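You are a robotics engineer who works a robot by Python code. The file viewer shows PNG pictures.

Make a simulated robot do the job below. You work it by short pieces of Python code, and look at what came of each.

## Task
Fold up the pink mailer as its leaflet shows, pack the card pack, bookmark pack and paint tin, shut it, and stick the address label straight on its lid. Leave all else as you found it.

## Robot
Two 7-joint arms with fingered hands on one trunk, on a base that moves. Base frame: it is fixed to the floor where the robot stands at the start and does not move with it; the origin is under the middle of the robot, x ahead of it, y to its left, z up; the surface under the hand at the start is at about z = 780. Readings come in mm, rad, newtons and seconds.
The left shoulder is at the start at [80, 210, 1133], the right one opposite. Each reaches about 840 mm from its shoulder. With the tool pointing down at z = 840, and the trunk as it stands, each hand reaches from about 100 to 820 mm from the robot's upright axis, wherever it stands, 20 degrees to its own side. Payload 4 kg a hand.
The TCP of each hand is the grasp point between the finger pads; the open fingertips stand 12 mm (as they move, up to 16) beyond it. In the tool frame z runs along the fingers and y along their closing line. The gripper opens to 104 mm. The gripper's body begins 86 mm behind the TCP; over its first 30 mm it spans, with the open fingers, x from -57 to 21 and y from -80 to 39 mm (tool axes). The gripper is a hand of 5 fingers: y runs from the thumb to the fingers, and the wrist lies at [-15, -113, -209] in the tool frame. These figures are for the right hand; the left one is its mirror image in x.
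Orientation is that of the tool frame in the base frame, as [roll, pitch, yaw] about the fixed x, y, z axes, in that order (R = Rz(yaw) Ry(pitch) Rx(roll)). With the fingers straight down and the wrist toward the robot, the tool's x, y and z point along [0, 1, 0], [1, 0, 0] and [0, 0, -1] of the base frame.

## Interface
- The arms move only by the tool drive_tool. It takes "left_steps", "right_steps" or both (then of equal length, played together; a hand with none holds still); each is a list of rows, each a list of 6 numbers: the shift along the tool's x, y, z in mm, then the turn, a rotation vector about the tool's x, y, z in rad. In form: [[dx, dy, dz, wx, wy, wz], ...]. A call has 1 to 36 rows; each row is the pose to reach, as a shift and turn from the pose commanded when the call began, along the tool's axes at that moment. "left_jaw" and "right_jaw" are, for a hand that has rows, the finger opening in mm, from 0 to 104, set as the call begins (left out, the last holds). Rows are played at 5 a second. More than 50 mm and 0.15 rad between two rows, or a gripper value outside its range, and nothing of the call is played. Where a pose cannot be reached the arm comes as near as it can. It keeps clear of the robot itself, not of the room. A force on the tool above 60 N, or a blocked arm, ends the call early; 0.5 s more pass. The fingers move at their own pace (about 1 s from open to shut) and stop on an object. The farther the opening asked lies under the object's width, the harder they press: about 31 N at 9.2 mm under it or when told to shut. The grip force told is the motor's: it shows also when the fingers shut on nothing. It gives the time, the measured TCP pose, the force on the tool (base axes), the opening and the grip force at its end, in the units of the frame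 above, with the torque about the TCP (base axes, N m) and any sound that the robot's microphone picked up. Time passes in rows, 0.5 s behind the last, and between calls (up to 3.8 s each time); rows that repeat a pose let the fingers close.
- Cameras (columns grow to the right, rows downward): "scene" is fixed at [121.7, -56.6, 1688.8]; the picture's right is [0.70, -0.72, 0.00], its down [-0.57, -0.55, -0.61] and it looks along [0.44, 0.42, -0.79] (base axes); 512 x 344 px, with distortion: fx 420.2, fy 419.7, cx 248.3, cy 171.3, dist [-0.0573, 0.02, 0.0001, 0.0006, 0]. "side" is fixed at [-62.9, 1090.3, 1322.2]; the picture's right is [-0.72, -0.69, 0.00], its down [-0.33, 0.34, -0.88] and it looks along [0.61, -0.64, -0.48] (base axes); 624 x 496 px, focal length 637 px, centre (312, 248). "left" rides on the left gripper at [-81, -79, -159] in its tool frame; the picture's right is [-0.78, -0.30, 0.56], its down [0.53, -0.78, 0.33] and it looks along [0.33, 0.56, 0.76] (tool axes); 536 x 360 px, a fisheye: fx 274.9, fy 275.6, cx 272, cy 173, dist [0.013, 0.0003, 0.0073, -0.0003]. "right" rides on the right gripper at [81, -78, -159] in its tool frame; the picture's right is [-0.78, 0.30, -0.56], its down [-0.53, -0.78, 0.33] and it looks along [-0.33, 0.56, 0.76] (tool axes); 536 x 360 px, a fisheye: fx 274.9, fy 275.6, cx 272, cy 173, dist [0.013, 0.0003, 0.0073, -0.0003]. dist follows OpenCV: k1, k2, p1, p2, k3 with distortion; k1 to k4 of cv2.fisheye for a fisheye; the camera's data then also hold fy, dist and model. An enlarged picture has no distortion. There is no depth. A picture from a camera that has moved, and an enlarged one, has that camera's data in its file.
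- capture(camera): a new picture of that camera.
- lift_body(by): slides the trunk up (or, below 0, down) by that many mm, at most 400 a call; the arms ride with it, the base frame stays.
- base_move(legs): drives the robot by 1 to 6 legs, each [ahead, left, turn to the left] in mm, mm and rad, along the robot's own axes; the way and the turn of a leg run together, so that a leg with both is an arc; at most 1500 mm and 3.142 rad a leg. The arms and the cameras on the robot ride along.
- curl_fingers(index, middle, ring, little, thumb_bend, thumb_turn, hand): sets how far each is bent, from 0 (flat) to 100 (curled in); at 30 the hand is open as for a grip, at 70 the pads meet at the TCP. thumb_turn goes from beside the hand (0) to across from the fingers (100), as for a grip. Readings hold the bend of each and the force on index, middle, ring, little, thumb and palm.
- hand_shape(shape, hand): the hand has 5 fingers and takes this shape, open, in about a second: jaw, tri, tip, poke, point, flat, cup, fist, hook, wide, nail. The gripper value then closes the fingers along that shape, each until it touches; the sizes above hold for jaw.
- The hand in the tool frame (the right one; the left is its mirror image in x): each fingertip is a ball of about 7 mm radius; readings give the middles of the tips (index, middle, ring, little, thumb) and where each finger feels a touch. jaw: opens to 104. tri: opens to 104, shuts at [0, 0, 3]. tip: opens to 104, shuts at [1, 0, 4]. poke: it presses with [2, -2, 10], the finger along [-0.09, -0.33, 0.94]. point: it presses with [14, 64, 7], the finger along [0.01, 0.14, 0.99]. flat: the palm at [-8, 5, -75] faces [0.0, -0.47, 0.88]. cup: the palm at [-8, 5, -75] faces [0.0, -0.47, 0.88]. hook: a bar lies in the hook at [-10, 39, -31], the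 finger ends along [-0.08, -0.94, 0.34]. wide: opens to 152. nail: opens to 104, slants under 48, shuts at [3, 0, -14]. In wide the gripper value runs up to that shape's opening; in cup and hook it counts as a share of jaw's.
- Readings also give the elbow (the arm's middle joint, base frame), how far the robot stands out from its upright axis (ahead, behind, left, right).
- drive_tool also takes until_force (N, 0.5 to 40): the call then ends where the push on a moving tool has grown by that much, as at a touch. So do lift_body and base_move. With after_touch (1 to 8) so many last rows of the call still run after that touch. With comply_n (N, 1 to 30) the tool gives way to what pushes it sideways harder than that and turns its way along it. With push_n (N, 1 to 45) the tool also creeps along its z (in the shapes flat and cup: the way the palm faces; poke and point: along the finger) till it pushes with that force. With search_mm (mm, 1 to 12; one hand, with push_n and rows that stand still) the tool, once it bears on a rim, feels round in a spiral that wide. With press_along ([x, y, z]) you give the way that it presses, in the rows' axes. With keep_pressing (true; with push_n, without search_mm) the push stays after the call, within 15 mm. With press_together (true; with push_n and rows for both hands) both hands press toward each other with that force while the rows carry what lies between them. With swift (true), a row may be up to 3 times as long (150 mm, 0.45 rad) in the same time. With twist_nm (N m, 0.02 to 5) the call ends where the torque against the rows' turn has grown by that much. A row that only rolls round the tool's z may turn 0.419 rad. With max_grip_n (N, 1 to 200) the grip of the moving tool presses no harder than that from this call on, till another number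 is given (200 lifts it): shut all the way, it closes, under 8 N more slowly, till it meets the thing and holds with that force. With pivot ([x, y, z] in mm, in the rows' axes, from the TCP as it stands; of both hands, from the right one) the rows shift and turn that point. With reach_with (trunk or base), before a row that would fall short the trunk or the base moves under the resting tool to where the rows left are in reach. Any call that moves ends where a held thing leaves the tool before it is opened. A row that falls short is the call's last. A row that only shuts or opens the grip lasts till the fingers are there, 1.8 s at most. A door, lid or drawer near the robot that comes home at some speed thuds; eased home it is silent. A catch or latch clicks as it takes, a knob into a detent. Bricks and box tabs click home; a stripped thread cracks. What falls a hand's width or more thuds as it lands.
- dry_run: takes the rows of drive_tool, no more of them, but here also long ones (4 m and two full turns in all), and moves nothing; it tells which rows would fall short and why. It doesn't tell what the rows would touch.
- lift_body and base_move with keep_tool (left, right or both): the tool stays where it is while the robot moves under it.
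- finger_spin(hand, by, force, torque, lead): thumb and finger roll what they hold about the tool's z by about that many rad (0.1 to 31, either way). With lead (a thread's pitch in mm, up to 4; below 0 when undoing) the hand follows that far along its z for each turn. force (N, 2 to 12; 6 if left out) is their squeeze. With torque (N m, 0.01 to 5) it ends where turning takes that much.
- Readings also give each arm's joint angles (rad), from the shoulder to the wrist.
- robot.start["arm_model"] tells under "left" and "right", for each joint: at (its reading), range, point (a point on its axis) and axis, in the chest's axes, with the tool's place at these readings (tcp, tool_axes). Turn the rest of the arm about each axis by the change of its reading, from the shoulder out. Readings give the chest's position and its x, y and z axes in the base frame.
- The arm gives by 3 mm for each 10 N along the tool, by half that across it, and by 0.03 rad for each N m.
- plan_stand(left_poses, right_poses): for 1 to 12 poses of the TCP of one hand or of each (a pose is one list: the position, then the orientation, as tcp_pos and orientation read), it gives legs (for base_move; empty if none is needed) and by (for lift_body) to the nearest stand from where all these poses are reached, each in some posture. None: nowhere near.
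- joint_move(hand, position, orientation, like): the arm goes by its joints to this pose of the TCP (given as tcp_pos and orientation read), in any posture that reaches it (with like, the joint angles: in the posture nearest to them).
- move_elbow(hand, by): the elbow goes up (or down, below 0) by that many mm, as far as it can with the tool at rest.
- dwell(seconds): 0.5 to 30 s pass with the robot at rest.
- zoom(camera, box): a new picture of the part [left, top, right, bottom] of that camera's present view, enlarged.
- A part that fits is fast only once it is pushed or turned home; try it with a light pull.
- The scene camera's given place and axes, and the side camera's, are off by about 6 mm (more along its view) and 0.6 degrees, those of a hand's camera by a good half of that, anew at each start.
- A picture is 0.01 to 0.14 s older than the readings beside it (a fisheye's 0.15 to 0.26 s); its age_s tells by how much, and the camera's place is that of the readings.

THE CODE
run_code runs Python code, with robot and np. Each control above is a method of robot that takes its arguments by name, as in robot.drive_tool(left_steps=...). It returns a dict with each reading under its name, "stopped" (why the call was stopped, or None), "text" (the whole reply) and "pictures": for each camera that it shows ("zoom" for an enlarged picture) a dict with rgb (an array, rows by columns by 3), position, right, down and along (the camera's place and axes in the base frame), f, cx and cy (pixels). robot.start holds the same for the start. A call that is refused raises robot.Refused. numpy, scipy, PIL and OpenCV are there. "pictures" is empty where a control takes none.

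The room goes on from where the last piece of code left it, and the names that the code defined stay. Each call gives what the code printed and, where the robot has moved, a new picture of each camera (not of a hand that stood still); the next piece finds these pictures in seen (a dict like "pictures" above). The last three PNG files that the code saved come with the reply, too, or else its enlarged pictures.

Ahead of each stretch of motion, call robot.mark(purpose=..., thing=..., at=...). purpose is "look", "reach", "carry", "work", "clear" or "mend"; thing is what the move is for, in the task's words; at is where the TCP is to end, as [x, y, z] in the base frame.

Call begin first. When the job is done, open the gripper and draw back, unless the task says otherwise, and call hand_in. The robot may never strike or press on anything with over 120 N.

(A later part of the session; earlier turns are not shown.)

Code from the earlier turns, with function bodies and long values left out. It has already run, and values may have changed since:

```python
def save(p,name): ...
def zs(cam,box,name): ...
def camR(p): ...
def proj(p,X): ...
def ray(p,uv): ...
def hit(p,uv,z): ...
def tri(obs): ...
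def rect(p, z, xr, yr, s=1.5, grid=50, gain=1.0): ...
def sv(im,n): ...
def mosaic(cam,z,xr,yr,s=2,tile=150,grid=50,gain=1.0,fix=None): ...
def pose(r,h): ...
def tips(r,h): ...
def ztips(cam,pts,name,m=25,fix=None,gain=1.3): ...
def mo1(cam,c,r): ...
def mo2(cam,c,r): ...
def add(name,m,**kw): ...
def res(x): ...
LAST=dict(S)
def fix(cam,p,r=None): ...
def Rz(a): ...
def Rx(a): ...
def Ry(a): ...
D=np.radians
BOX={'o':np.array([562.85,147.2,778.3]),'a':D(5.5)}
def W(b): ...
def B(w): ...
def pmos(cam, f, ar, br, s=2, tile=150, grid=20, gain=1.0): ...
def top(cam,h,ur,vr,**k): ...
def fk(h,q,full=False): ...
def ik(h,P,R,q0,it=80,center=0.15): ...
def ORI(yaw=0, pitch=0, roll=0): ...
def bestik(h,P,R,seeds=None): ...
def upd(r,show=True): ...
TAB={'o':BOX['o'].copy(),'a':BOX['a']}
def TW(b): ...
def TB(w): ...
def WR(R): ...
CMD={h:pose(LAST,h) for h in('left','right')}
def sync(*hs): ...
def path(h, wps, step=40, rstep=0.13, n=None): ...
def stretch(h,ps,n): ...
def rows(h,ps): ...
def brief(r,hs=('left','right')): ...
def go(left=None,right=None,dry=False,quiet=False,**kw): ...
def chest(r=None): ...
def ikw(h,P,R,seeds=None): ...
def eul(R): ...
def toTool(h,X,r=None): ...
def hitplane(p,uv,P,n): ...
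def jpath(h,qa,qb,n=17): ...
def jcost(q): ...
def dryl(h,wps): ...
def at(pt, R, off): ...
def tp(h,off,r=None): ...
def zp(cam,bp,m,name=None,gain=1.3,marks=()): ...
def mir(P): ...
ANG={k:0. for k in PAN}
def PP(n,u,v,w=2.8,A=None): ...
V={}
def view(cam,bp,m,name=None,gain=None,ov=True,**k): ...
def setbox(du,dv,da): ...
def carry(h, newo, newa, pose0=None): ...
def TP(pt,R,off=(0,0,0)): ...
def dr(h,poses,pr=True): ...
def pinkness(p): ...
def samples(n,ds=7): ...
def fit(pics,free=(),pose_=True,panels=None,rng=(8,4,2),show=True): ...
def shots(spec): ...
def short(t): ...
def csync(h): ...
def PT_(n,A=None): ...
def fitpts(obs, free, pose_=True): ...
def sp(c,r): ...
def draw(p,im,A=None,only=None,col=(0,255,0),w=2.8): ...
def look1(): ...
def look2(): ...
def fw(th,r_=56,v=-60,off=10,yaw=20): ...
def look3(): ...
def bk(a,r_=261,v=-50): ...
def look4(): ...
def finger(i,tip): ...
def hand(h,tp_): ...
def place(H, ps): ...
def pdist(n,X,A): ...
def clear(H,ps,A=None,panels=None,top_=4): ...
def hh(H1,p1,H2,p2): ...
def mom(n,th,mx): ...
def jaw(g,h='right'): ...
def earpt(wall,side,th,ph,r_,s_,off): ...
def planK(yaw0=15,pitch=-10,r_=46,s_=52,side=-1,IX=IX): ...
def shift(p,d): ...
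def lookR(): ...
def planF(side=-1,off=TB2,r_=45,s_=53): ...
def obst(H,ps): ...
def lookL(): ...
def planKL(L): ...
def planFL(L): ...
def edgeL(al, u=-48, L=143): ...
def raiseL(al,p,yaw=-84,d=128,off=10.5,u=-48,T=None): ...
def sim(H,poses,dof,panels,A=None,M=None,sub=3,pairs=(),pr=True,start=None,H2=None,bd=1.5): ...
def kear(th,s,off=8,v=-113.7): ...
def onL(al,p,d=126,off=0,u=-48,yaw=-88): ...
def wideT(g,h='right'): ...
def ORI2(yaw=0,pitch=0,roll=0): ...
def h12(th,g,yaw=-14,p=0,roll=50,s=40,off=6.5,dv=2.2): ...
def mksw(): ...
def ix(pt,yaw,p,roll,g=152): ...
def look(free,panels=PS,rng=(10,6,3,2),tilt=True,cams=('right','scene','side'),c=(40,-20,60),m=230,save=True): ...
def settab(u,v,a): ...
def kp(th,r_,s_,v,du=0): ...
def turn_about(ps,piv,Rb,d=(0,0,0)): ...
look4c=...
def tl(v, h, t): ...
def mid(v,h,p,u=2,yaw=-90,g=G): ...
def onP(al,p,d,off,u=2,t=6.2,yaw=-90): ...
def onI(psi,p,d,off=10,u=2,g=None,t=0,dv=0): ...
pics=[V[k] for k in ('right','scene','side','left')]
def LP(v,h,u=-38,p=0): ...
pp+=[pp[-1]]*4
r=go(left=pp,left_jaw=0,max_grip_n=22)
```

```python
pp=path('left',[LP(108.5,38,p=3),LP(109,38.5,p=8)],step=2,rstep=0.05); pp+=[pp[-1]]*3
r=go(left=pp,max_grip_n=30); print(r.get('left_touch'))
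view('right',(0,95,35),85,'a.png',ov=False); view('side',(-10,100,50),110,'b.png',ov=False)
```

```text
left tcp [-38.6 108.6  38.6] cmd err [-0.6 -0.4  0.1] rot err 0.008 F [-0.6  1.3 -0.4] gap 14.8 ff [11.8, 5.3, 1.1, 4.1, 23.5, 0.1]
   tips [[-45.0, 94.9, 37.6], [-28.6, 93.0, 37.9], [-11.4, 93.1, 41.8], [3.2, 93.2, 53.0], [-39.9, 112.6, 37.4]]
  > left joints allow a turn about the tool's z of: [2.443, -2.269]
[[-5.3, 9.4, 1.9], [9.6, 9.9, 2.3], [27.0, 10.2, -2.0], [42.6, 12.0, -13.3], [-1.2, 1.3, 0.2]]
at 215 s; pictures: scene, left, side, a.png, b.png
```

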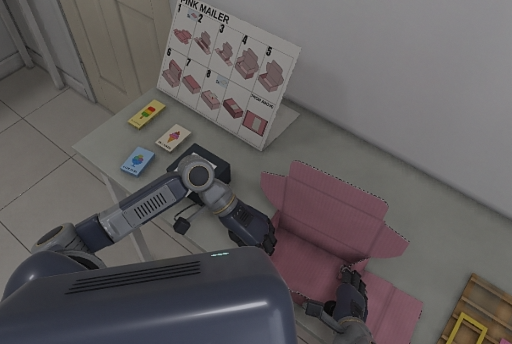

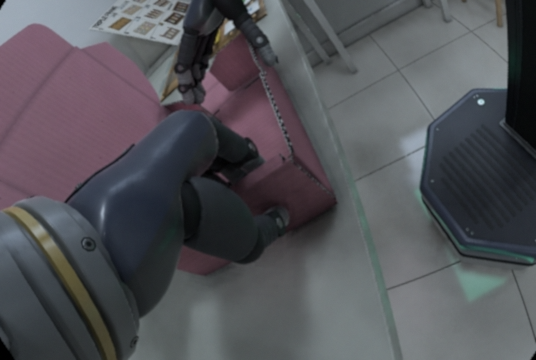

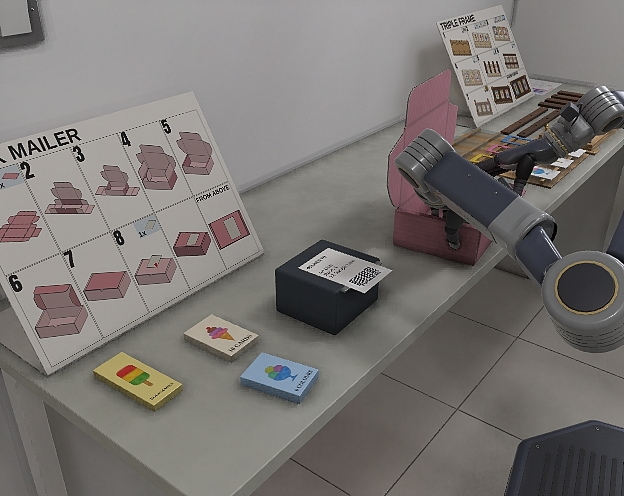

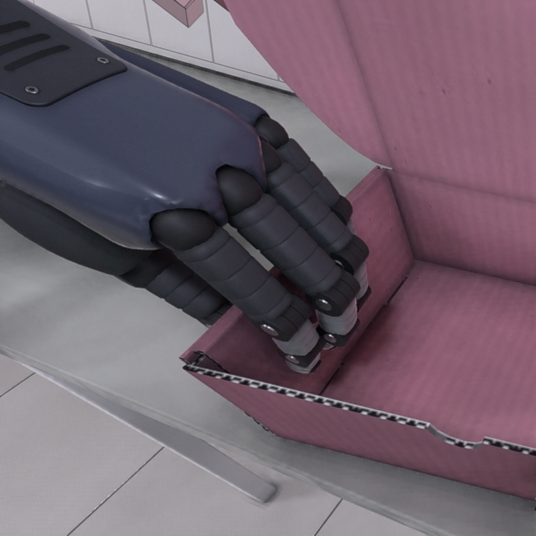

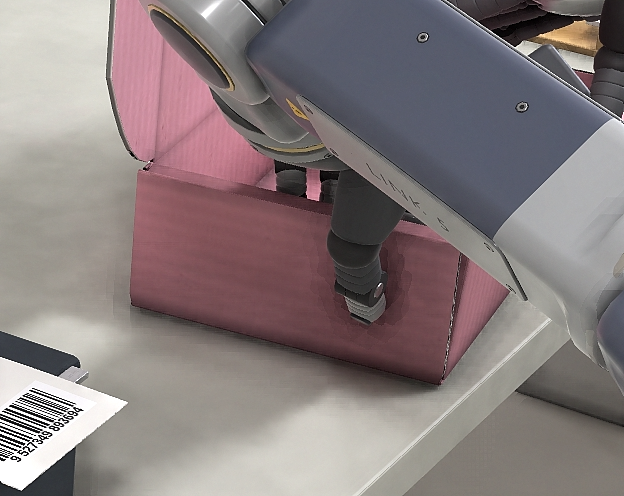

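```python
print(r['text'])
setbox(0,-10,0); ANG.update(oL=90,sL=88,iL=92,F=87,K=90)
for k in ('right','scene','side','left'): view(k,(0,30,40),{'left':170,'right':170}.get(k,220))
pics=[V[k] for k in ('right','scene','side','left')]
fit(pics,free=['F','K','oL','bx','by','bz'],panels=['F','K','lid','tuck','dL','dR','oR','iR','oL'],rng=(8,5,3,2)); brief(LAST,['left'])
view('right',(20,108,8),50,'a.png',ov=False,gain=1.8); view('side',(0,117,35),100,'b.png'); view('left',(-74,112,40),50,'c.png',ov=False,gain=1.6)
```

```text
clock: 214.7
left_tcp_pos: [426.5, 229.5, 816.9]
left_orientation: [3.002, -0.003, 0.236]
left_contact_force: [-0.9, 1.1, -0.4]
left_mean force: [-1.36, 1.12, 0.18]
left_torque: [0.03, -0.01, -0.21]
left_finger_gap: 14.8
left_grasp_force: 30.3
left_shape: jaw
left_bend: [66.0, 65.0, 64.0, 65.0, 67.0, 100.0]
left_finger forces: [11.8, 5.3, 1.1, 4.1, 23.5, 0.1]
left_fingertips: [[-6.3, 13.5, 2.9], [10.1, 15.3, 2.9], [27.3, 15.6, -1.0], [42.0, 17.0, -12.0], [-1.3, -4.1, 0.6]]
left_touch: [[-5.3, 9.4, 1.9], [9.6, 9.9, 2.3], [27.0, 10.2, -2.0], [42.6, 12.0, -13.3], [-1.2, 1.3, 0.2]]
left_joint angles: [0.998, 0.874, -1.407, 1.676, 1.574, -1.389, -1.101]
left_elbow: [127.7, 451.8, 941.0]
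right_tcp_pos: [442.0, 52.9, 824.5]
right_orientation: [3.126, -0.537, 1.723]
right_contact_force: [0.9, -0.7, 1.9]
right_mean force: [0.85, -0.71, 2.23]
right_torque: [-0.02, -0.19, -0.01]
right_finger_gap: 99.5
right_grasp_force: 5.2
right_shape: fingers
right_bend: [9.0, 17.0, 13.0, 0.0, 79.0, 100.0]
right_finger forces: [5.6, 4.5, 0.0, 0.0, 0.8, 0.0]
right_fingertips: [[3.2, 87.0, -17.8], [-9.9, 81.9, -13.2], [-28.5, 82.5, -16.2], [-45.4, 78.1, -38.2], [17.9, -24.1, 5.0]]
right_touch: [[-2.2, 93.2, -16.0], [-6.1, 86.1, -4.4], -, -, [17.7, -17.0, 4.6]]
right_joint angles: [1.381, 0.805, -2.197, 2.306, 0.077, -1.096, 1.555]
right_elbow: [309.2, -374.7, 933.8]
left joints allow a turn about the tool's z of: [2.443, -2.269]
trunk travel left (down, up): [-509.0, 331.0]
robot x, y, heading: [77.1, 4.2, 0.315]
stands out: [480.0, 270.0, 489.0, 505.0]
chest position: [75.8, 3.3, 1133.4]
chest axes: [[0.951, 0.3093, -0.0017], [-0.3093, 0.951, -0.0001], [0.0016, 0.0006, 1.0]]
box in TAB [-72.3 -18.1] 7.60 deg {'F': np.float64(86.7), 'K': np.float64(90.3), 'oL': np.float64(87.9), 'bx': np.float64(0.2), 'by': np.float64(-0.6), 'bz': np.float64(0.7)} inliers 350 of 520
left tcp [-40.  119.5  38.6] cmd err [-0.6 -0.4  0.1] rot err 0.008 F [-0.6  1.3 -0.4] gap 14.8 ff [11.8, 5.3, 1.1, 4.1, 23.5, 0.1]
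   tips [[-46.2, 105.6, 37.6], [-29.8, 104.0, 37.9], [-12.6, 104.4, 41.8], [2.0, 104.6, 53.0], [-41.4, 123.4, 37.4]]
  > left joints allow a turn about the tool's z of: [2.443, -2.269]
at 215 s; pictures: a.png, b.png, c.png
```

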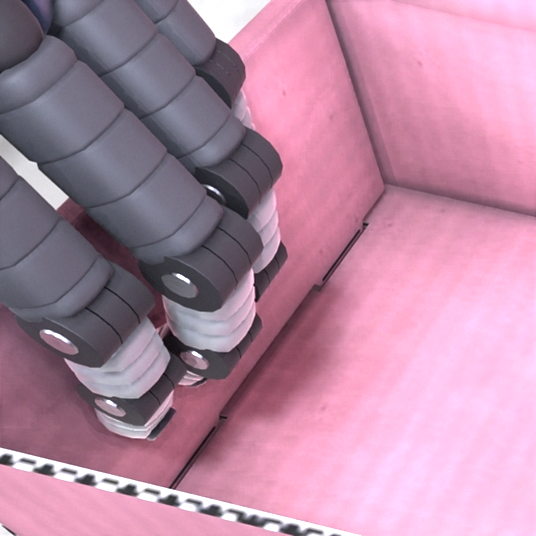

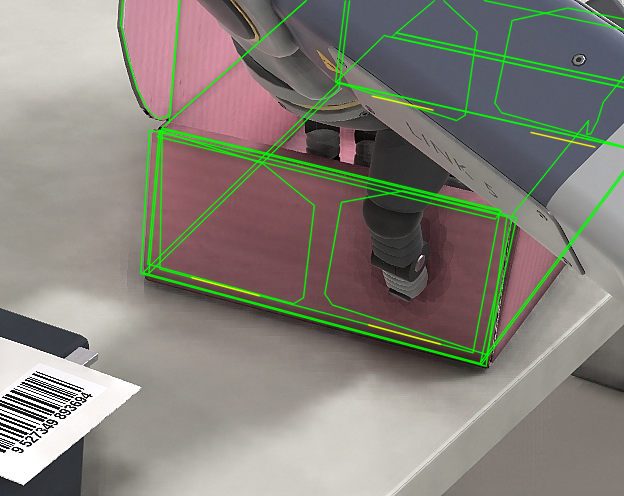

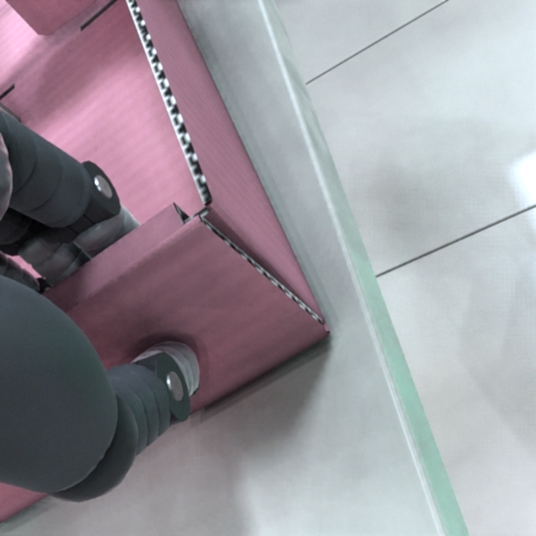

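```python
csync('left'); pc=CMD['left']; piv=pc[0]+pc[1]@np.array([0,5.5,2])
t1=turn_about(pc,piv,Rx(D(9)),(0,0,-1.5))
print(B(t1[0]).round(1),(Rz(-BOX['a'])@t1[1][:,2]).round(2))
pp=path('left',[t1],step=2,rstep=0.055); pp+=[pp[-1]]*1
r=go(left=pp); print(r.get('left_touch'))
view('right',(20,108,8),50,'a.png',ov=False,gain=1.8); view('left',(-74,112,40),50,'c.png',ov=False,gain=1.6)
```

```text
left cmd - measured [ 0.5  0.5 -0.4] [-0.   -0.11 -0.42]
[-39.6 119.7  37.6] [ 0.    0.02 -1.  ]
left tcp [-39.  119.7  37.7] cmd err [0.6 0.1 0.1] rot err 0.003 F [-0.2  1.   0.4] gap 13.1 ff [11.8, 6.2, 1.2, 2.4, 22.3, 0.1]
   tips [[-45.1, 106.2, 34.5], [-27.3, 106.6, 33.9], [-11.5, 105.5, 39.5], [3.5, 106.3, 49.6], [-39.9, 124.1, 37.0]]
  > left joints allow a turn about the tool's z of: [2.618, -2.269]
[[-5.9, 8.8, 2.8], [10.5, 9.7, 3.1], [27.3, 10.8, -0.8], [41.8, 10.3, -11.4], [-1.0, 0.6, -0.2]]
at 216 s; pictures: scene, left, side, a.png, c.png
```

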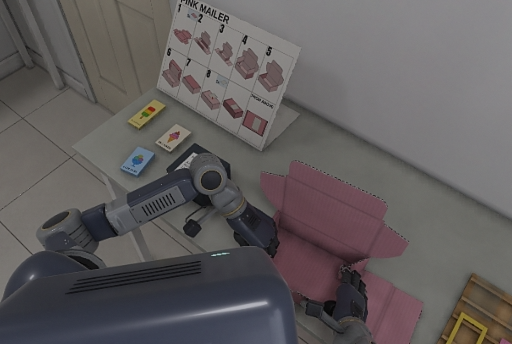

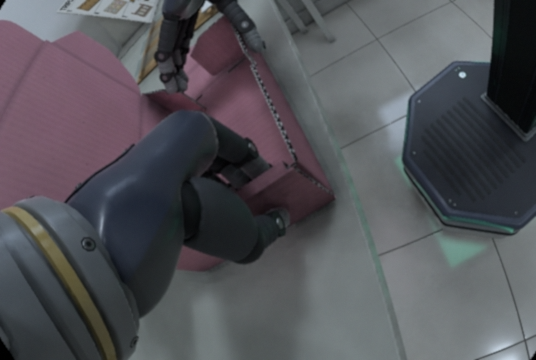

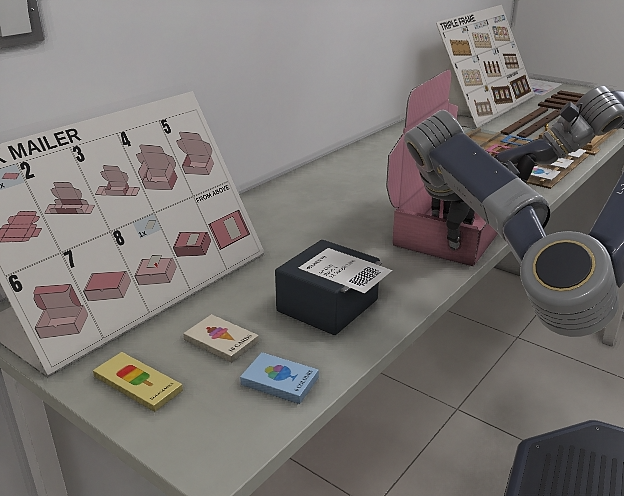

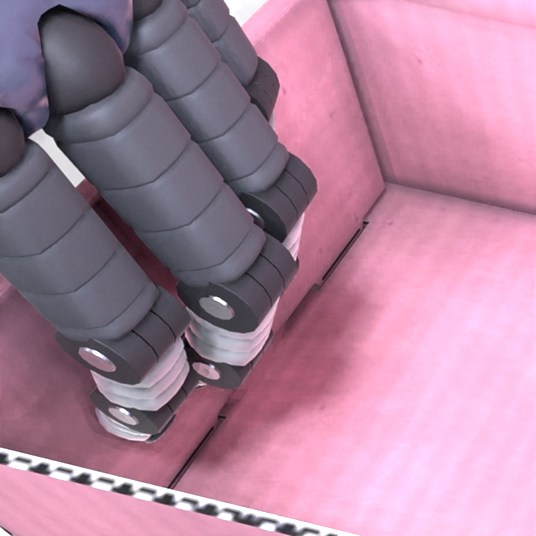

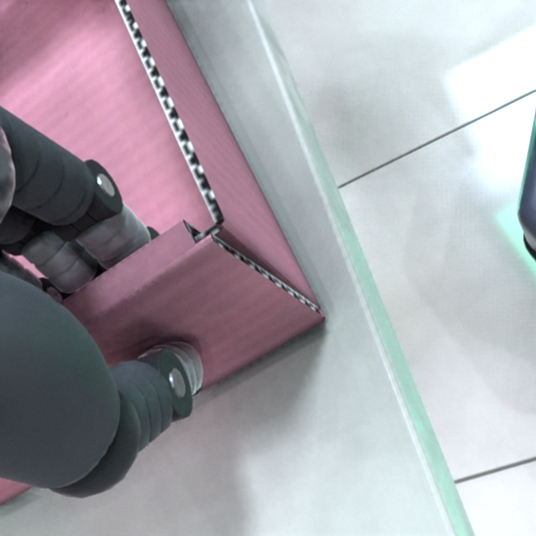

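```python
view('right',(40,110,4),24,'a.png',ov=False,gain=1.7); view('right',(-30,110,4),24,'b.png',ov=False,gain=2.2); view('scene',(30,110,20),60,'c.png',ov=False,gain=2.5)
print(r['text'][-600:])
```

```text
-17.8], [-10.2, 81.5, -11.6], [-28.5, 82.5, -16.2], [-45.4, 78.1, -38.2], [22.1, -23.3, 3.8]]
right_touch: [[-1.8, 92.9, -16.3], [-5.7, 85.9, -5.0], -, -, [22.6, -17.0, 4.2]]
right_joint angles: [1.381, 0.805, -2.199, 2.306, 0.075, -1.094, 1.555]
right_elbow: [309.2, -374.7, 933.8]
left joints allow a turn about the tool's z of: [2.618, -2.269]
trunk travel left (down, up): [-509.0, 331.0]
robot x, y, heading: [77.1, 4.2, 0.315]
stands out: [477.0, 270.0, 492.0, 505.0]
chest position: [75.9, 3.4, 1133.4]
chest axes: [[0.9509, 0.3094, -0.0018], [-0.3094, 0.9509, -0.0001], [0.0016, 0.0006, 1.0]]
at 216 s; pictures: a.png, b.png, c.png
```

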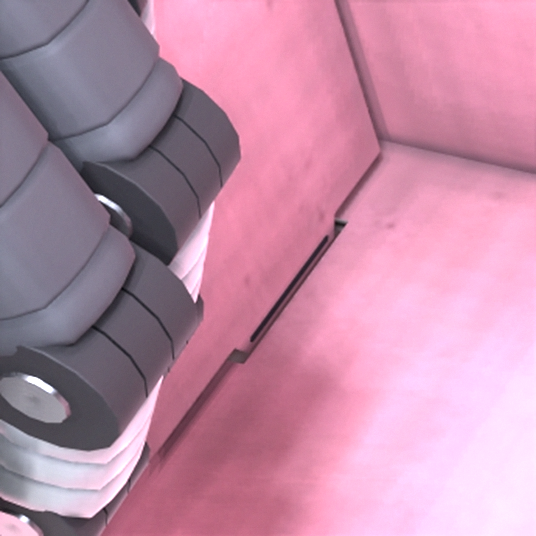

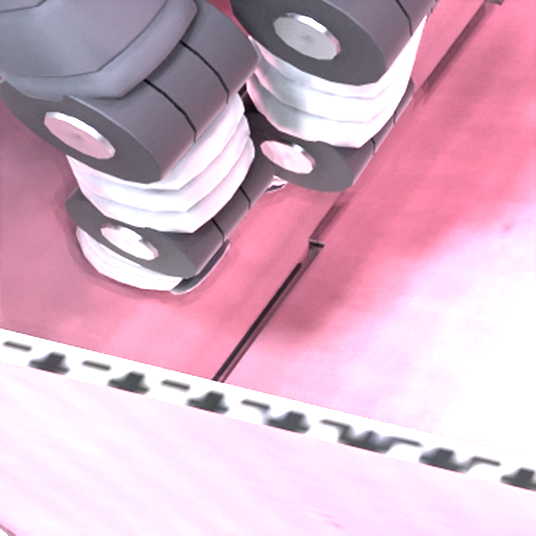

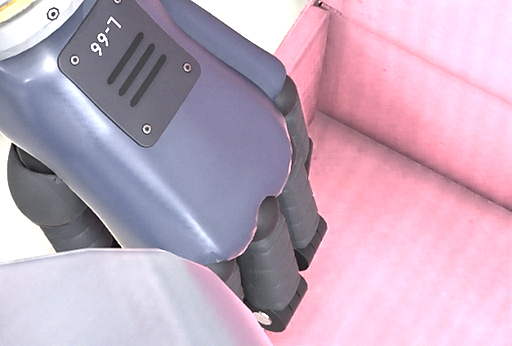

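```python
pp=[shift(CMD['left'],(0,0,-0.7))]+[shift(CMD['left'],(0,0,-1.2))]*3
r=go(left=pp,max_grip_n=4.5); print(r.get('left_touch'),r['left_grasp_force'])
view('right',(40,110,4),24,'a.png',ov=False,gain=1.7); view('right',(-30,110,4),24,'b.png',ov=False,gain=2.2)
```

```text
left tcp [-40.1 119.6  38.5] cmd err [-0.5 -0.1  2.1] rot err 0.005 F [ 0.5 -0.3  3.2] gap 13.1 ff [1.6, 0.8, 0.0, 0.8, 2.1, 0.0]
   tips [[-46.2, 106.0, 35.4], [-29.6, 105.0, 35.2], [-12.9, 105.0, 39.0], [2.4, 106.4, 50.4], [-39.7, 127.1, 35.9]]
  > left joints allow a turn about the tool's z of: [2.618, -2.269]
  > heard: click, click
[[-6.1, 8.3, 3.4], [11.2, 8.9, 3.3], None, [41.8, 8.5, -11.4], [0.0, -1.1, 2.1]] 4.7
at 217 s; pictures: scene, side, a.png, b.png
```

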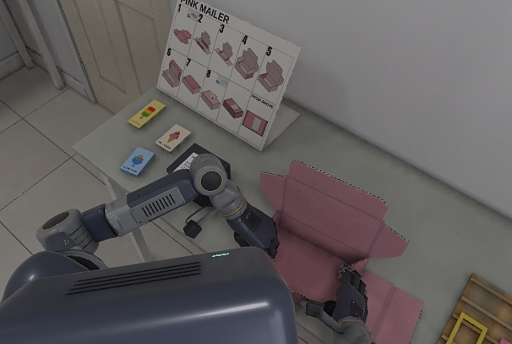

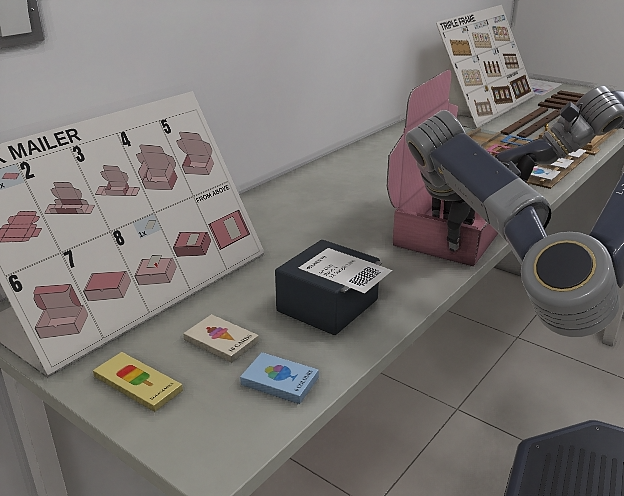

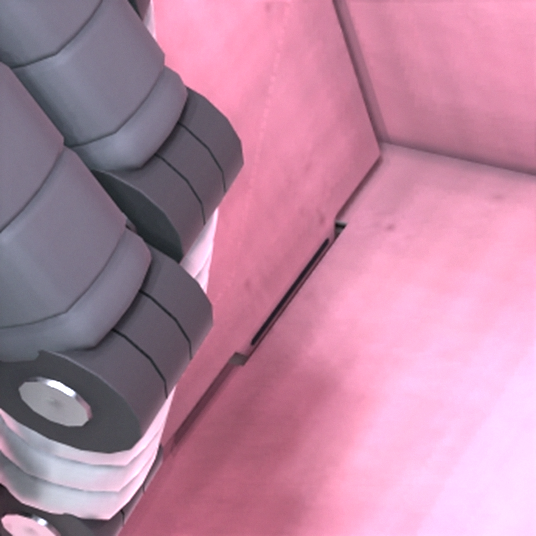

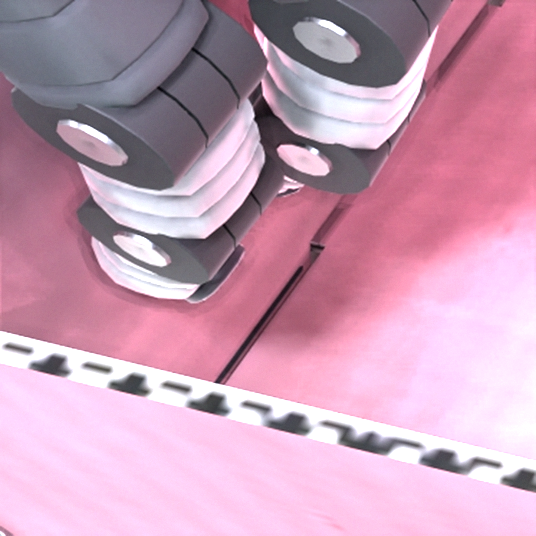

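```python
csync('left'); csync('right')
ANG.update(oL=90,sL=85,iL=95,F=87,K=90,bx=0,by=0,bz=0,eKR=115)
print('robot in TAB',TB(np.array([77.1,4.2,778.3])).round(), TB(BOX['o']).round(1),np.degrees(BOX['a']-TAB['a']))
BOX0=dict(BOX)
def moved(ps,u,v,a,B0=None):
    B0=B0 or BOX0; o=TW((u,v,0)); da=TAB['a']+D(a)-B0['a']; return (o+Rz(da)@(ps[0]-B0['o']),Rz(da)@ps[1])
tgt=(-120,-12,-9)
L1,R1=moved(CMD['left'],*tgt),moved(CMD['right'],*tgt)
print('left',short(dr('left',path('left',[L1]),pr=False))); print('right',short(dr('right',path('right',[R1]),pr=False)))
settab(*tgt)
G=56; HRg=hand('right',jaw(G)); TRg=jaw(G)[4]
def raiseR(al,p,yaw=80,d=126,off=10.5,u=-52):
    a=D(al); pt=np.array([u,-(117+d*np.cos(a)+off*np.sin(a)),1.4+d*np.sin(a)-off*np.cos(a)])
    return at(pt,ORI(yaw,p),TRg)
c0=raiseR(0,47,d=162,off=16); c1=raiseR(0,47,d=126,off=15)
upR=[raiseR(a,p) for a,p in [(10,47),(20,46),(30,44),(40,41),(50,36),(60,30),(70,24),(80,18),(90,13)]]
for p in (c0,c1): print(B(p[0]).round(),clear(HRg,p,top_=3),obst(HRg,p))
def RP(v,h,u=-10,p=0,yaw=90): return (W((u,v,h)),WR(ORI(yaw,p)))
seq=[R1,shift(R1,(0,0,50)),RP(-190,120,-50,25,45),RP(-250,70,-50,42,75),c0,c1]+upR+[RP(-270,110,-20,32,85),RP(-245,73,-20,33,85),RP(-157,120,-12,22),RP(-105,80,-12,2),RP(-110,36,-12,0),RP(-110,38,-12,8)]
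print(dr('right',seq,pr=False)[:400])
Lp=(W((-22,75,15)),WR(ORI(-90,-2))); print(dr('left',[L1,Lp],pr=False)[:300])
BOX.update(BOX0)
```

```text
left cmd - measured [ 0.5  0.  -2.2] [ 0.23 -0.1   0.13]
right cmd - measured [-0.8 -0.2 -0.8] [0.19 0.12 0.31]
robot in TAB [-497.  -96.    0.] [-72.3 -18.1   0. ] 7.601708831225122
left ok
right ok
[ -48. -257.   14.] [(15.8, 'iR', 'th3'), (32.1, 'table', 'ring3'), (42.9, 'sR', 'idx3')] (55.6, 'tray', 'lit3')
[ -48. -221.   15.] [(-3.9, 'iR', 'th3'), (27.3, 'sR', 'mid3'), (28.2, 'oR', 'idx3')] (55.3, 'tray', 'palm')
right hand would fall short: row 3, 4, 5, 6, 7, 8, 9, 10, 11, 12, 13, 14, 15, 16, 17, 18, 19, 20, 21 (row 3: the arm would meet the robot's body; short by 113.0 mm and 0.82 rad; another posture of the arm reaches the last pose; with reach_with the robot looks for a place from which the rows are in reach)
every row is in reach
at 217 s; pictures: scene, side
```

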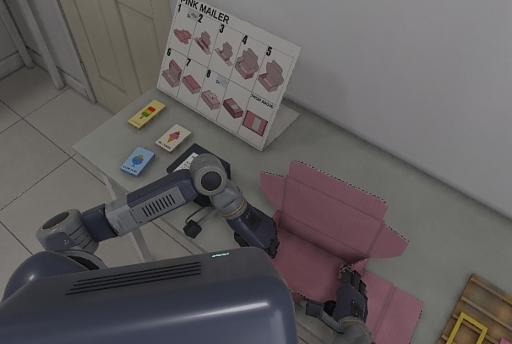

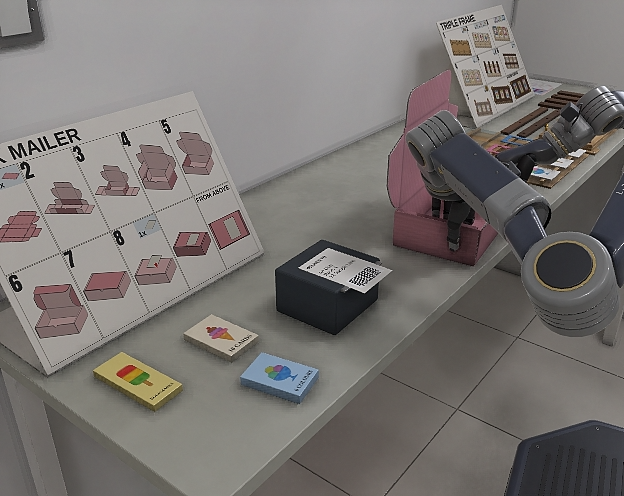

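```python
def mkseq(du=0):
    c0=raiseR(0,47,d=162,off=16); c1=raiseR(0,47,d=126,off=15)
    upR=[raiseR(a,p) for a,p in [(10,47),(20,46),(30,44),(40,41),(50,36),(60,30),(70,24),(80,18),(90,13)]]
    R1=CMD['right']
    s=[shift(R1,(0,0,50)),RP(-150,125,-45,10,25),RP(-200,120,-45,25,50),RP(-250,70,-48,42,75),c0,c1]+upR+[RP(-270,110,-20,32,85),RP(-245,73,-20,33,85),RP(-157,120,-12,22),RP(-105,80,-12,2),RP(-110,36,-12,0),RP(-110,38,-12,8)]
    return [shift(p,(du,0,0)) for p in s]
for du in (0,40): print(du,dr('right',mkseq(du),pr=False)[:330])
Lp=(W((-22,75,15)),WR(ORI(-90,-2))); print(dr('left',[Lp],pr=False)[:300])
```

```text
0 every row is in reach
40 every row is in reach
every row is in reach
at 217 s; pictures: scene, side
```

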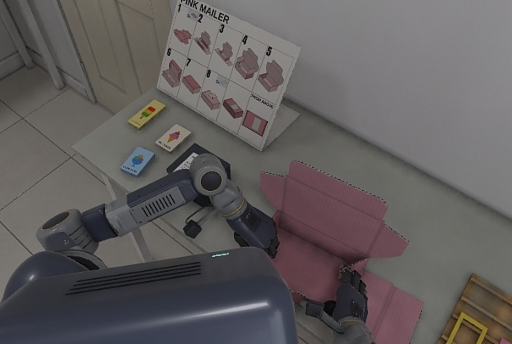

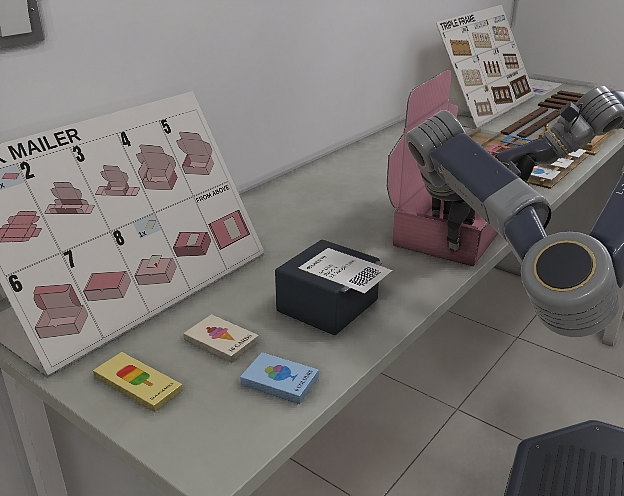

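```python
def leg_to(x,y,th,cur=None):
    cx,cy,ct=cur or LAST['robot x, y, heading']; w=th-ct; d=Rz(-ct)[:2,:2]@np.array([x-cx,y-cy])
    if abs(w)<1e-4: return [float(d[0]),float(d[1]),0.]
    M_=np.array([[np.sin(w),-(1-np.cos(w))],[1-np.cos(w),np.sin(w)]])/w; v=np.linalg.solve(M_,d)
    return [round(float(v[0]),1),round(float(v[1]),1),round(float(w),4)]
def ride(b0,b1):  # the commanded poses and the box ride along with the base
    da=b1[2]-b0[2]; f=lambda p:np.r_[b1[:2],0]+Rz(da)@(p-np.r_[b0[:2],0])
    for h in CMD: CMD[h]=(f(CMD[h][0]),Rz(da)@CMD[h][1])
    return f,da
b0=list(LAST['robot x, y, heading']); tgt=(-120,-14,-9)
pb,Rb=moved((np.array([b0[0],b0[1],778.3]),Rz(b0[2])),*tgt); thb=np.arctan2(Rb[1,0],Rb[0,0])
leg=leg_to(pb[0],pb[1],thb); print(leg,TB(pb).round())
robot.mark(purpose='carry',thing='pink mailer',at=moved(CMD['left'],*tgt)[0].round().tolist())
r=go(left=[shift(CMD['left'],(0,0,1.2))]*2,right=[CMD['right']]*2,right_jaw=152,max_grip_n=12); print(r['right_shape'],r['right_fingertips'])
if not r['stopped']:
    r=upd(robot.base_move(legs=[leg])); b1=list(r['robot x, y, heading']); print(b1,r['stopped'])
    f,da=ride(b0,b1); BOX['o']=f(BOX['o']); BOX['a']+=da; brief(r)
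    PB=['F','K','lid','tuck','dL','dR','oR','iR','oL']
    look4c(['F','K','bx','by','bz'],rng=(10,6,3,2),panels=PB,c=(0,-30,50))
```

```text
[-42.6, 132.7, -0.2898] [-549.   33.    0.]
left tcp [-38.6 119.5  37.7] cmd err [ 1.1 -0.1  0.2] rot err 0.003 F [-0.4 -0.6  1.2] gap 11.1 ff [4.6, 2.3, 0.6, 1.1, 8.1, 0.1]
   tips [[-46.0, 105.4, 34.1], [-27.2, 106.3, 33.2], [-11.3, 105.7, 37.8], [2.9, 106.1, 50.7], [-39.0, 127.5, 36.1]]
right tcp [-65.7 -55.5  45.2] cmd err [0.4 0.7 0.1] rot err 0.002 F [-0.1 -0.4  0.3] gap 139.9 ff [0.4, 0.5, 0.1, 0.1, 0.0, 0.0]
   tips [[20.3, -69.0, 63.5], [16.1, -78.6, 51.4], [13.7, -95.3, 45.2], [7.0, -120.6, 55.3], [-104.4, -34.9, 52.1]]
  > left joints allow a turn about the tool's z of: [2.618, -2.269]
  > right joints allow a turn about the tool's z of: [0.873, -5.934]
wide [[3.9, 87.0, -18.2], [-10.9, 83.5, -12.9], [-28.5, 82.5, -16.2], [-45.4, 78.1, -38.2], [18.4, -40.3, 2.6]]
[11.9, 126.3, 0.025] None
left tcp [-38.5 121.9  38.1] cmd err [1.1 2.3 0.6] rot err 0.005 F [0.1 0.5 1.4] gap 11.4 ff [6.0, 1.3, 0.1, 0.0, 8.0, 0.0]
   tips [[-44.7, 107.8, 34.4], [-26.9, 109.8, 34.3], [-11.5, 110.2, 38.6], [3.9, 108.9, 50.4], [-40.0, 127.9, 37.4]]
right tcp [-63.5 -55.9  46. ] cmd err [2.6 0.3 0.9] rot err 0.003 F [-0.4 -0.7  1.2] gap 149.9 ff [0.1, 0.0, 1.6, 1.4, 0.1, 0.0]
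   tips [[21.0, -67.1, 64.4], [18.5, -77.6, 53.0], [16.3, -95.3, 47.3], [8.9, -121.6, 55.1], [-131.0, -46.2, 54.2]]
box in TAB [-114.7  -13.8] -6.87 deg {'F': np.float64(82.0), 'K': np.float64(94.4), 'bx': np.float64(-1.0), 'by': np.float64(4.1), 'bz': np.float64(0.6)} inliers 97 of 211
at 220 s; pictures: scene, right, left, side, a.png, b.png, c.png
```

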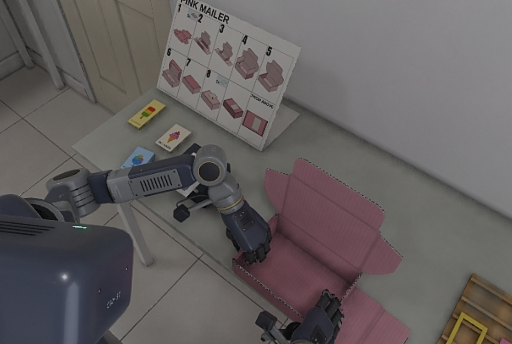

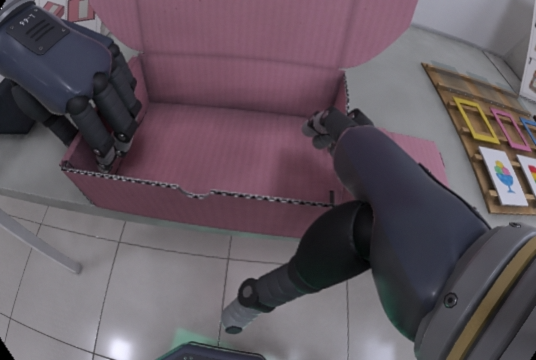

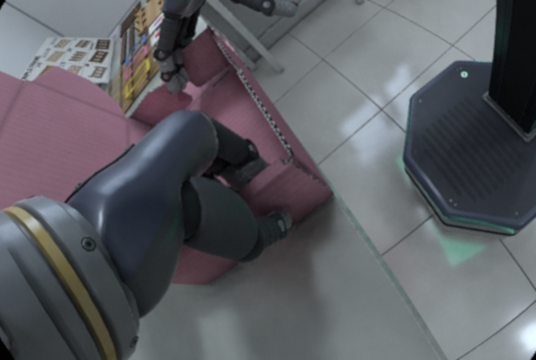

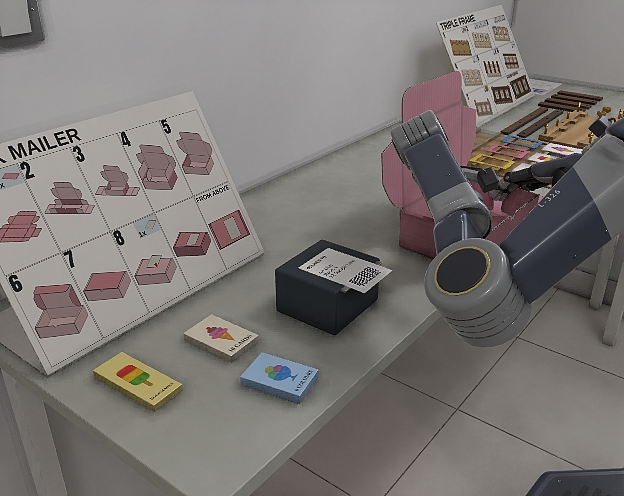

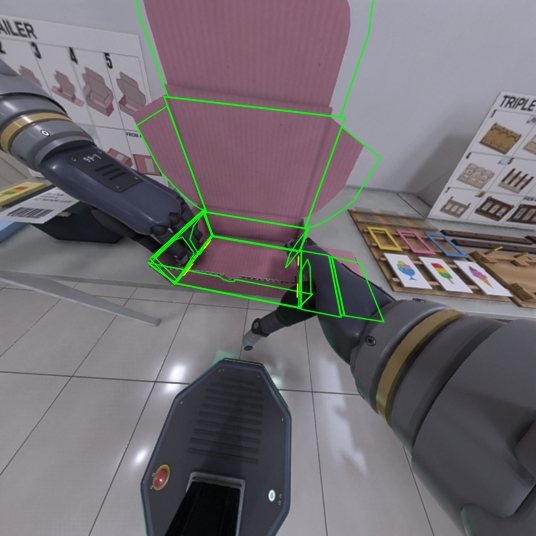

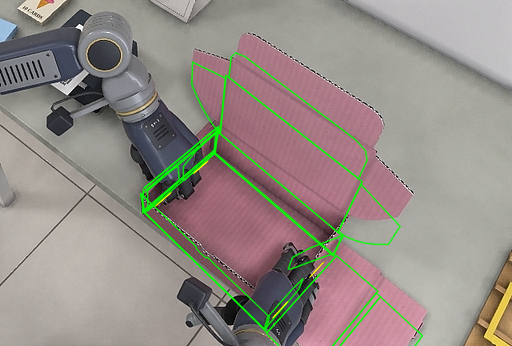

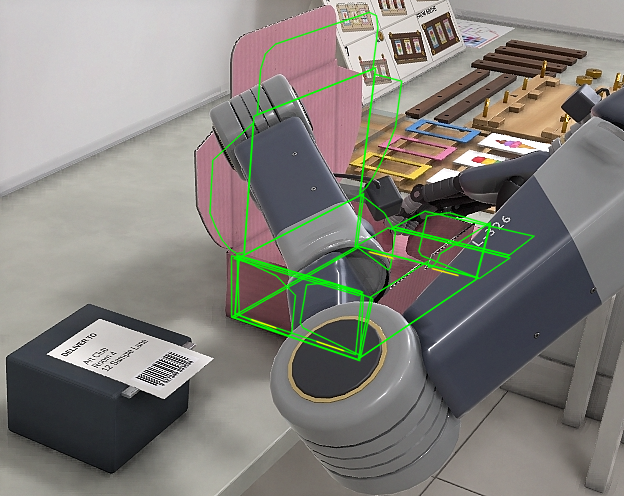

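```python
settab(-103,-12,-2.5); ANG.update(F=87,K=86,bx=0,by=0,bz=0,eKR=100,eFR=90)
look4c(['F','K','eKR','eFR'],rng=(14,8,4,2),panels=PB+['eKR','eFR'],c=(0,-30,50),show=('right','scene','left')); brief(LAST); print(LAST.get('right_touch'))
pm,Rm=pose(LAST,'right'); print([B(pm+Rm@np.array(t)).round() for t in LAST['right_touch'] if t])
```

```text
box in TAB [-105.1   -9.7] -1.68 deg {'F': np.float64(86.5), 'K': np.float64(84.6), 'eKR': np.float64(92.4), 'eFR': np.float64(74.6)} inliers 429 of 644
left tcp [-38.5 120.   38.1] cmd err [1.4 2.1 0.6] rot err 0.005 F [0.1 0.5 1.4] gap 11.4 ff [6.0, 1.3, 0.1, 0.0, 8.0, 0.0]
   tips [[-46.4, 106.8, 34.4], [-28.5, 106.6, 34.3], [-13.2, 104.9, 38.6], [1.9, 101.7, 50.4], [-39.2, 126.1, 37.4]]
right tcp [-85.9 -53.1  46. ] cmd err [ 2.6 -0.1  0.9] rot err 0.003 F [-0.4 -0.7  1.2] gap 149.9 ff [0.1, 0.0, 1.6, 1.4, 0.1, 0.0]
   tips [[-3.5, -75.0, 64.4], [-7.4, -85.1, 53.0], [-11.9, -102.4, 47.3], [-22.6, -127.6, 55.1], [-151.7, -34.9, 54.2]]
[None, None, [-35.1, 73.3, -40.5], [-41.0, 77.0, -34.9], None]
[array([ -25., -118.,   64.]), array([ -22., -121.,   56.])]
at 220 s; pictures: a.png, b.png, c.png
```

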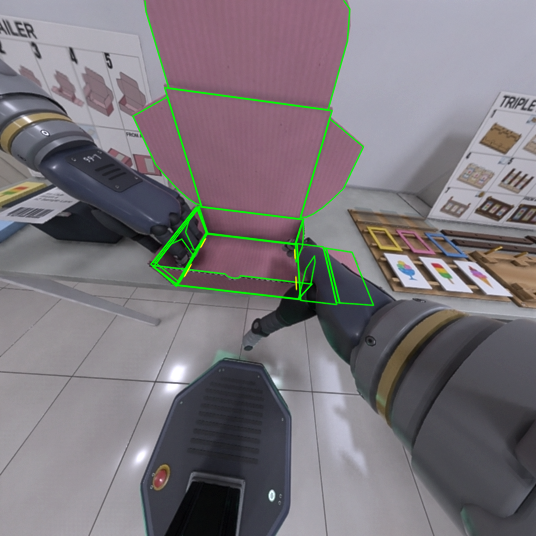

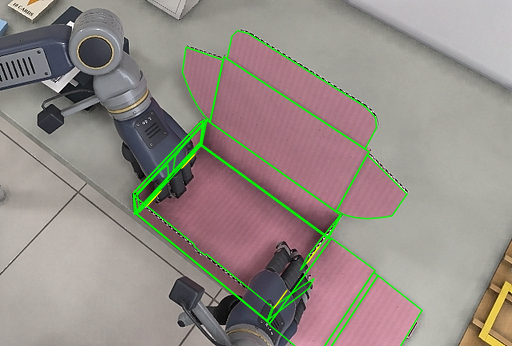

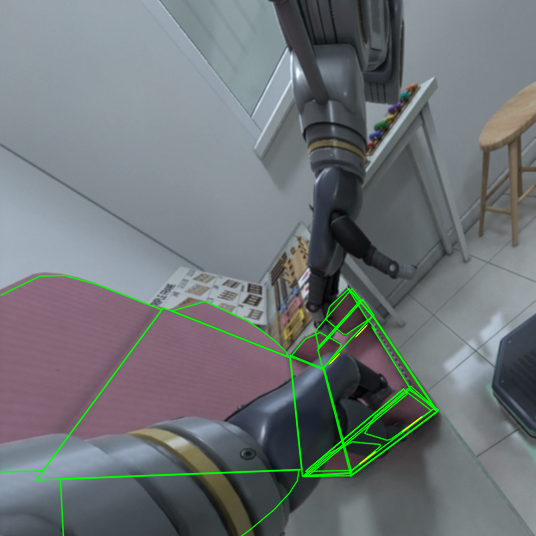

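```python
csync('left'); csync('right'); BOX0=dict(BOX)
pl=CMD['left']; t1=turn_about(pl,pl[0],Rz(D(-3.5)),(-8,0,0.5))
R1=CMD['right']
pr_=path('right',[(*shift(R1,(4,0,10)),10),(*shift(R1,(4,0,45)),20),RP(-150,130,-85,8,12),RP(-215,125,-85,22,42)],step=30)
HW2=hand('right',LAST['right_fingertips'])
print([clear(HW2,p,top_=1)[0] for p in pr_]); 
pl_=[pl]*3+stretch('left',[t1],len(pr_)-3)
rr=go(left=pl_,right=pr_,dry=True)
if rr['text'].startswith('every'):
    robot.mark(purpose='carry',thing='pink mailer',at=t1[0].round().tolist())
    r=go(left=pl_,right=pr_,max_grip_n=18)
    settab(-124,-12,-9); ANG.update(eFR=85)
    look4c(['F','K','eKR','eFR'],rng=(14,8,4,2),panels=PB+['eKR','eFR'],c=(0,-50,50),show=('right','scene')); brief(LAST)
```

```text
left cmd - measured [ 1.  -1.3 -0.5] [0.08 0.03 0.12]
right cmd - measured [-0.4  0.9 -0.4] [ 0.01 -0.06 -0.02]
[(-7.4, 'eFR', 'lit3'), (-3.8, 'eFR', 'lit3'), (11.7, 'eFR', 'lit3'), (27.6, 'eFR', 'lit3'), (39.3, 'eFR', 'ring3'), (48.9, 'eFR', 'ring3'), (60.2, 'eFR', 'ring3'), (69.1, 'eFR', 'mid3'), (77.2, 'eFR', 'mid3'), (81.1, 'dR', 'ring3'), (82.0, 'dR', 'ring3'), (84.0, 'dR', 'ring3'), (87.3, 'dR', 'ring3'), (91.9, 'dR', 'ring3'), (97.7, 'dR', 'ring3')]
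15 rows: every row is in reach
left fingertips at the last pose, as now bent (base frame): [[398.0, 230.0, 812.0], [415.0, 229.0, 813.0], [431.0, 228.0, 817.0], [446.0, 225.0, 828.0], [405.0, 249.0, 815.0]]
right fingertips at the last pose, as now bent (base frame): [[436.0, -37.0, 950.0], [447.0, -47.0, 947.0], [457.0, -61.0, 950.0], [462.0, -84.0, 966.0], [338.0, -134.0, 883.0]]
left tcp [-45.3 117.5  38. ] cmd err [ 0.2 -1.2 -0.1] rot err 0.006 F [-0.3 -0.3  0.2] gap 8.3 ff [10.5, 2.8, 1.1, 0.1, 14.4, 0.0]
   tips [[-53.9, 104.8, 34.3], [-36.3, 102.9, 33.9], [-19.7, 102.2, 38.7], [-6.0, 96.9, 50.3], [-45.3, 124.1, 35.9]]
right tcp [ -84.5 -215.4  125.2] cmd err [ 0.5 -0.4  0.2] rot err 0.005 F [-0.5  0.5  0.3] gap 151.9 ff [0.0, 0.0, 0.1, 0.0, 0.0, 0.0]
   tips [[-35.3, -163.6, 169.5], [-22.7, -174.8, 168.1], [-13.6, -187.7, 172.2], [-10.8, -211.2, 186.1], [-146.0, -270.1, 109.2]]
  > left joints allow a turn about the tool's z of: [2.618, -2.269]
  > right joints allow a turn about the tool's z of: [0.175, -3.316]
box in TAB [-115.7  -10.3] -3.20 deg {'F': np.float64(87.2), 'K': np.float64(84.6), 'eKR': np.float64(89.4), 'eFR': np.float64(79.6)} inliers 441 of 701
left tcp [-37.8 117.5  38. ] cmd err [ 0.2 -1.2 -0.1] rot err 0.006 F [-0.3 -0.3  0.2] gap 8.3 ff [10.5, 2.8, 1.1, 0.1, 14.4, 0.0]
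   tips [[-46.1, 104.6, 34.3], [-28.4, 103.1, 33.9], [-11.8, 102.9, 38.7], [2.0, 97.9, 50.3], [-37.9, 124.1, 35.9]]
right tcp [ -68.1 -216.4  125.2] cmd err [ 0.6 -0.4  0.2] rot err 0.005 F [-0.5  0.5  0.3] gap 151.9 ff [0.0, 0.0, 0.1, 0.0, 0.0, 0.0]
   tips [[-20.4, -163.3, 169.5], [-7.4, -174.2, 168.1], [2.0, -186.7, 172.2], [5.4, -210.2, 186.1], [-128.1, -272.7, 109.2]]
  > left joints allow a turn about the tool's z of: [2.618, -2.269]
  > right joints allow a turn about the tool's z of: [0.175, -3.316]
at 224 s; pictures: scene, right, left, side, a.png, b.png
```

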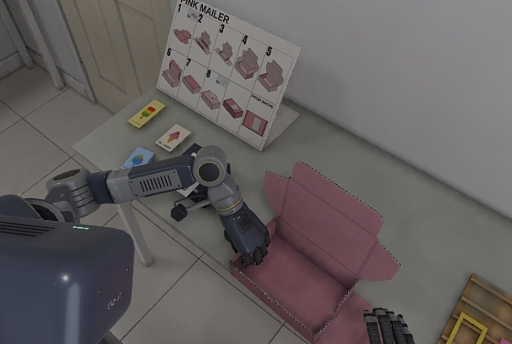

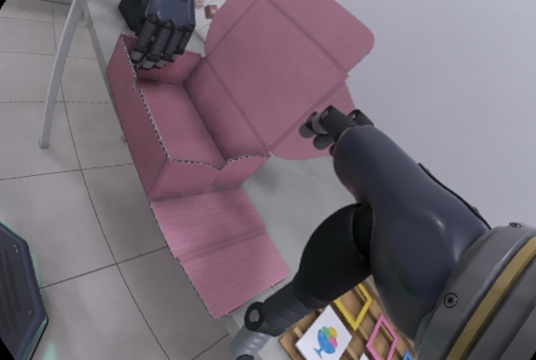

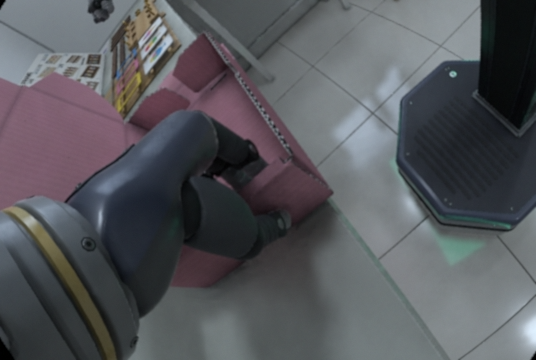

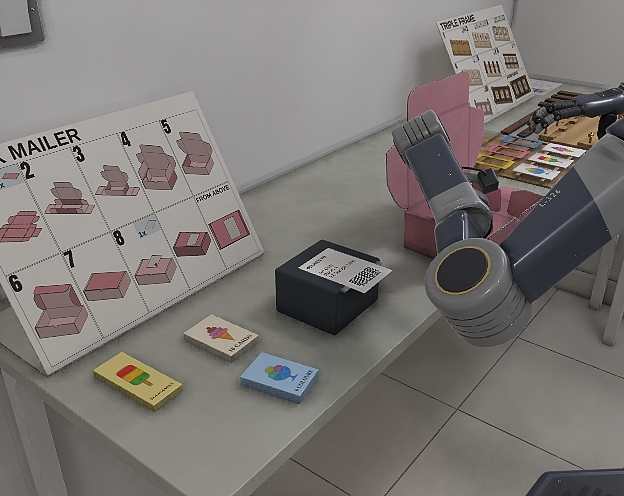

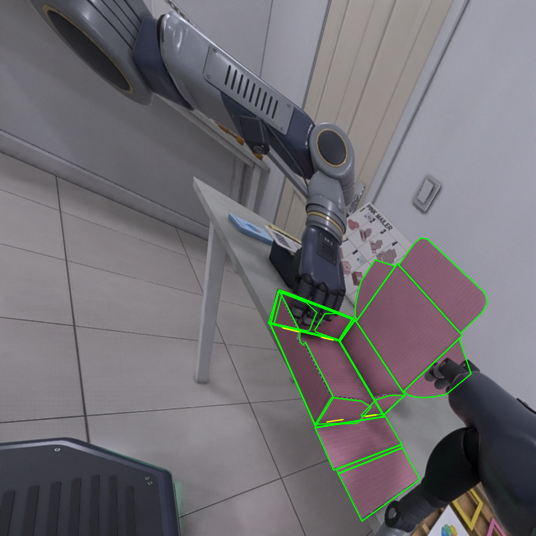

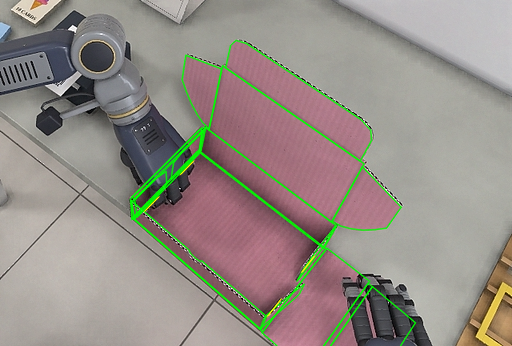

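```python
pl=CMD['left']; t1=turn_about(pl,pl[0],Rz(D(-2)),(-28,40,0))
robot.mark(purpose='carry',thing='pink mailer',at=t1[0].round().tolist())
r=go(left=path('left',[t1],step=10))
r=upd(robot.hand_shape(shape='jaw',hand='right'))
setbox(-26,38,0)
look4c(['F','K','eKR','eFR'],rng=(14,8,4,2),panels=PB+['eKR','eFR'],c=(0,-50,50),show=('right','scene')); brief(LAST)
print('corner',TB(W((-69,-259,0))).round(1))
```

```text
left tcp [-66.7 158.4  37.6] cmd err [-0.7 -0.3 -0.5] rot err 0.003 F [0.7 1.4 0.6] gap 8.3 ff [10.2, 3.0, 1.2, 0.0, 14.5, 0.0]
   tips [[-75.5, 145.8, 33.8], [-57.9, 143.6, 33.5], [-41.3, 142.7, 38.4], [-27.8, 137.2, 50.0], [-66.5, 165.0, 35.5]]
  > left joints allow a turn about the tool's z of: [2.618, -3.84]
box in TAB [-148.4   29.5] -6.03 deg {'F': np.float64(87.1), 'K': np.float64(84.5), 'eKR': np.float64(88.9), 'eFR': np.float64(84.2)} inliers 446 of 736
left tcp [-37.5 118.4  37.5] cmd err [-0.4 -0.6 -0.6] rot err 0.002 F [-0.6 -0.   0.4] gap 8.3 ff [10.1, 2.9, 1.3, 0.1, 14.4, 0.0]
   tips [[-45.7, 105.5, 33.8], [-28.0, 104.1, 33.4], [-11.4, 104.0, 38.3], [2.4, 99.2, 49.8], [-37.7, 125.1, 35.4]]
right tcp [ -20.6 -255.5  125.1] cmd err [ 0.6 -0.3  0.1] rot err 0.006 F [-0.2 -0.2  0.3] gap 101.8 ff [0.1, 0.0, 0.1, 0.1, 0.0, 0.0]
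   tips [[13.3, -211.4, 144.6], [26.8, -222.6, 144.2], [38.8, -233.1, 149.2], [41.3, -252.8, 163.5], [-61.0, -294.3, 101.2]]
corner [-244.2 -220.9    0. ]
at 227 s; pictures: scene, right, left, side, a.png, b.png
```

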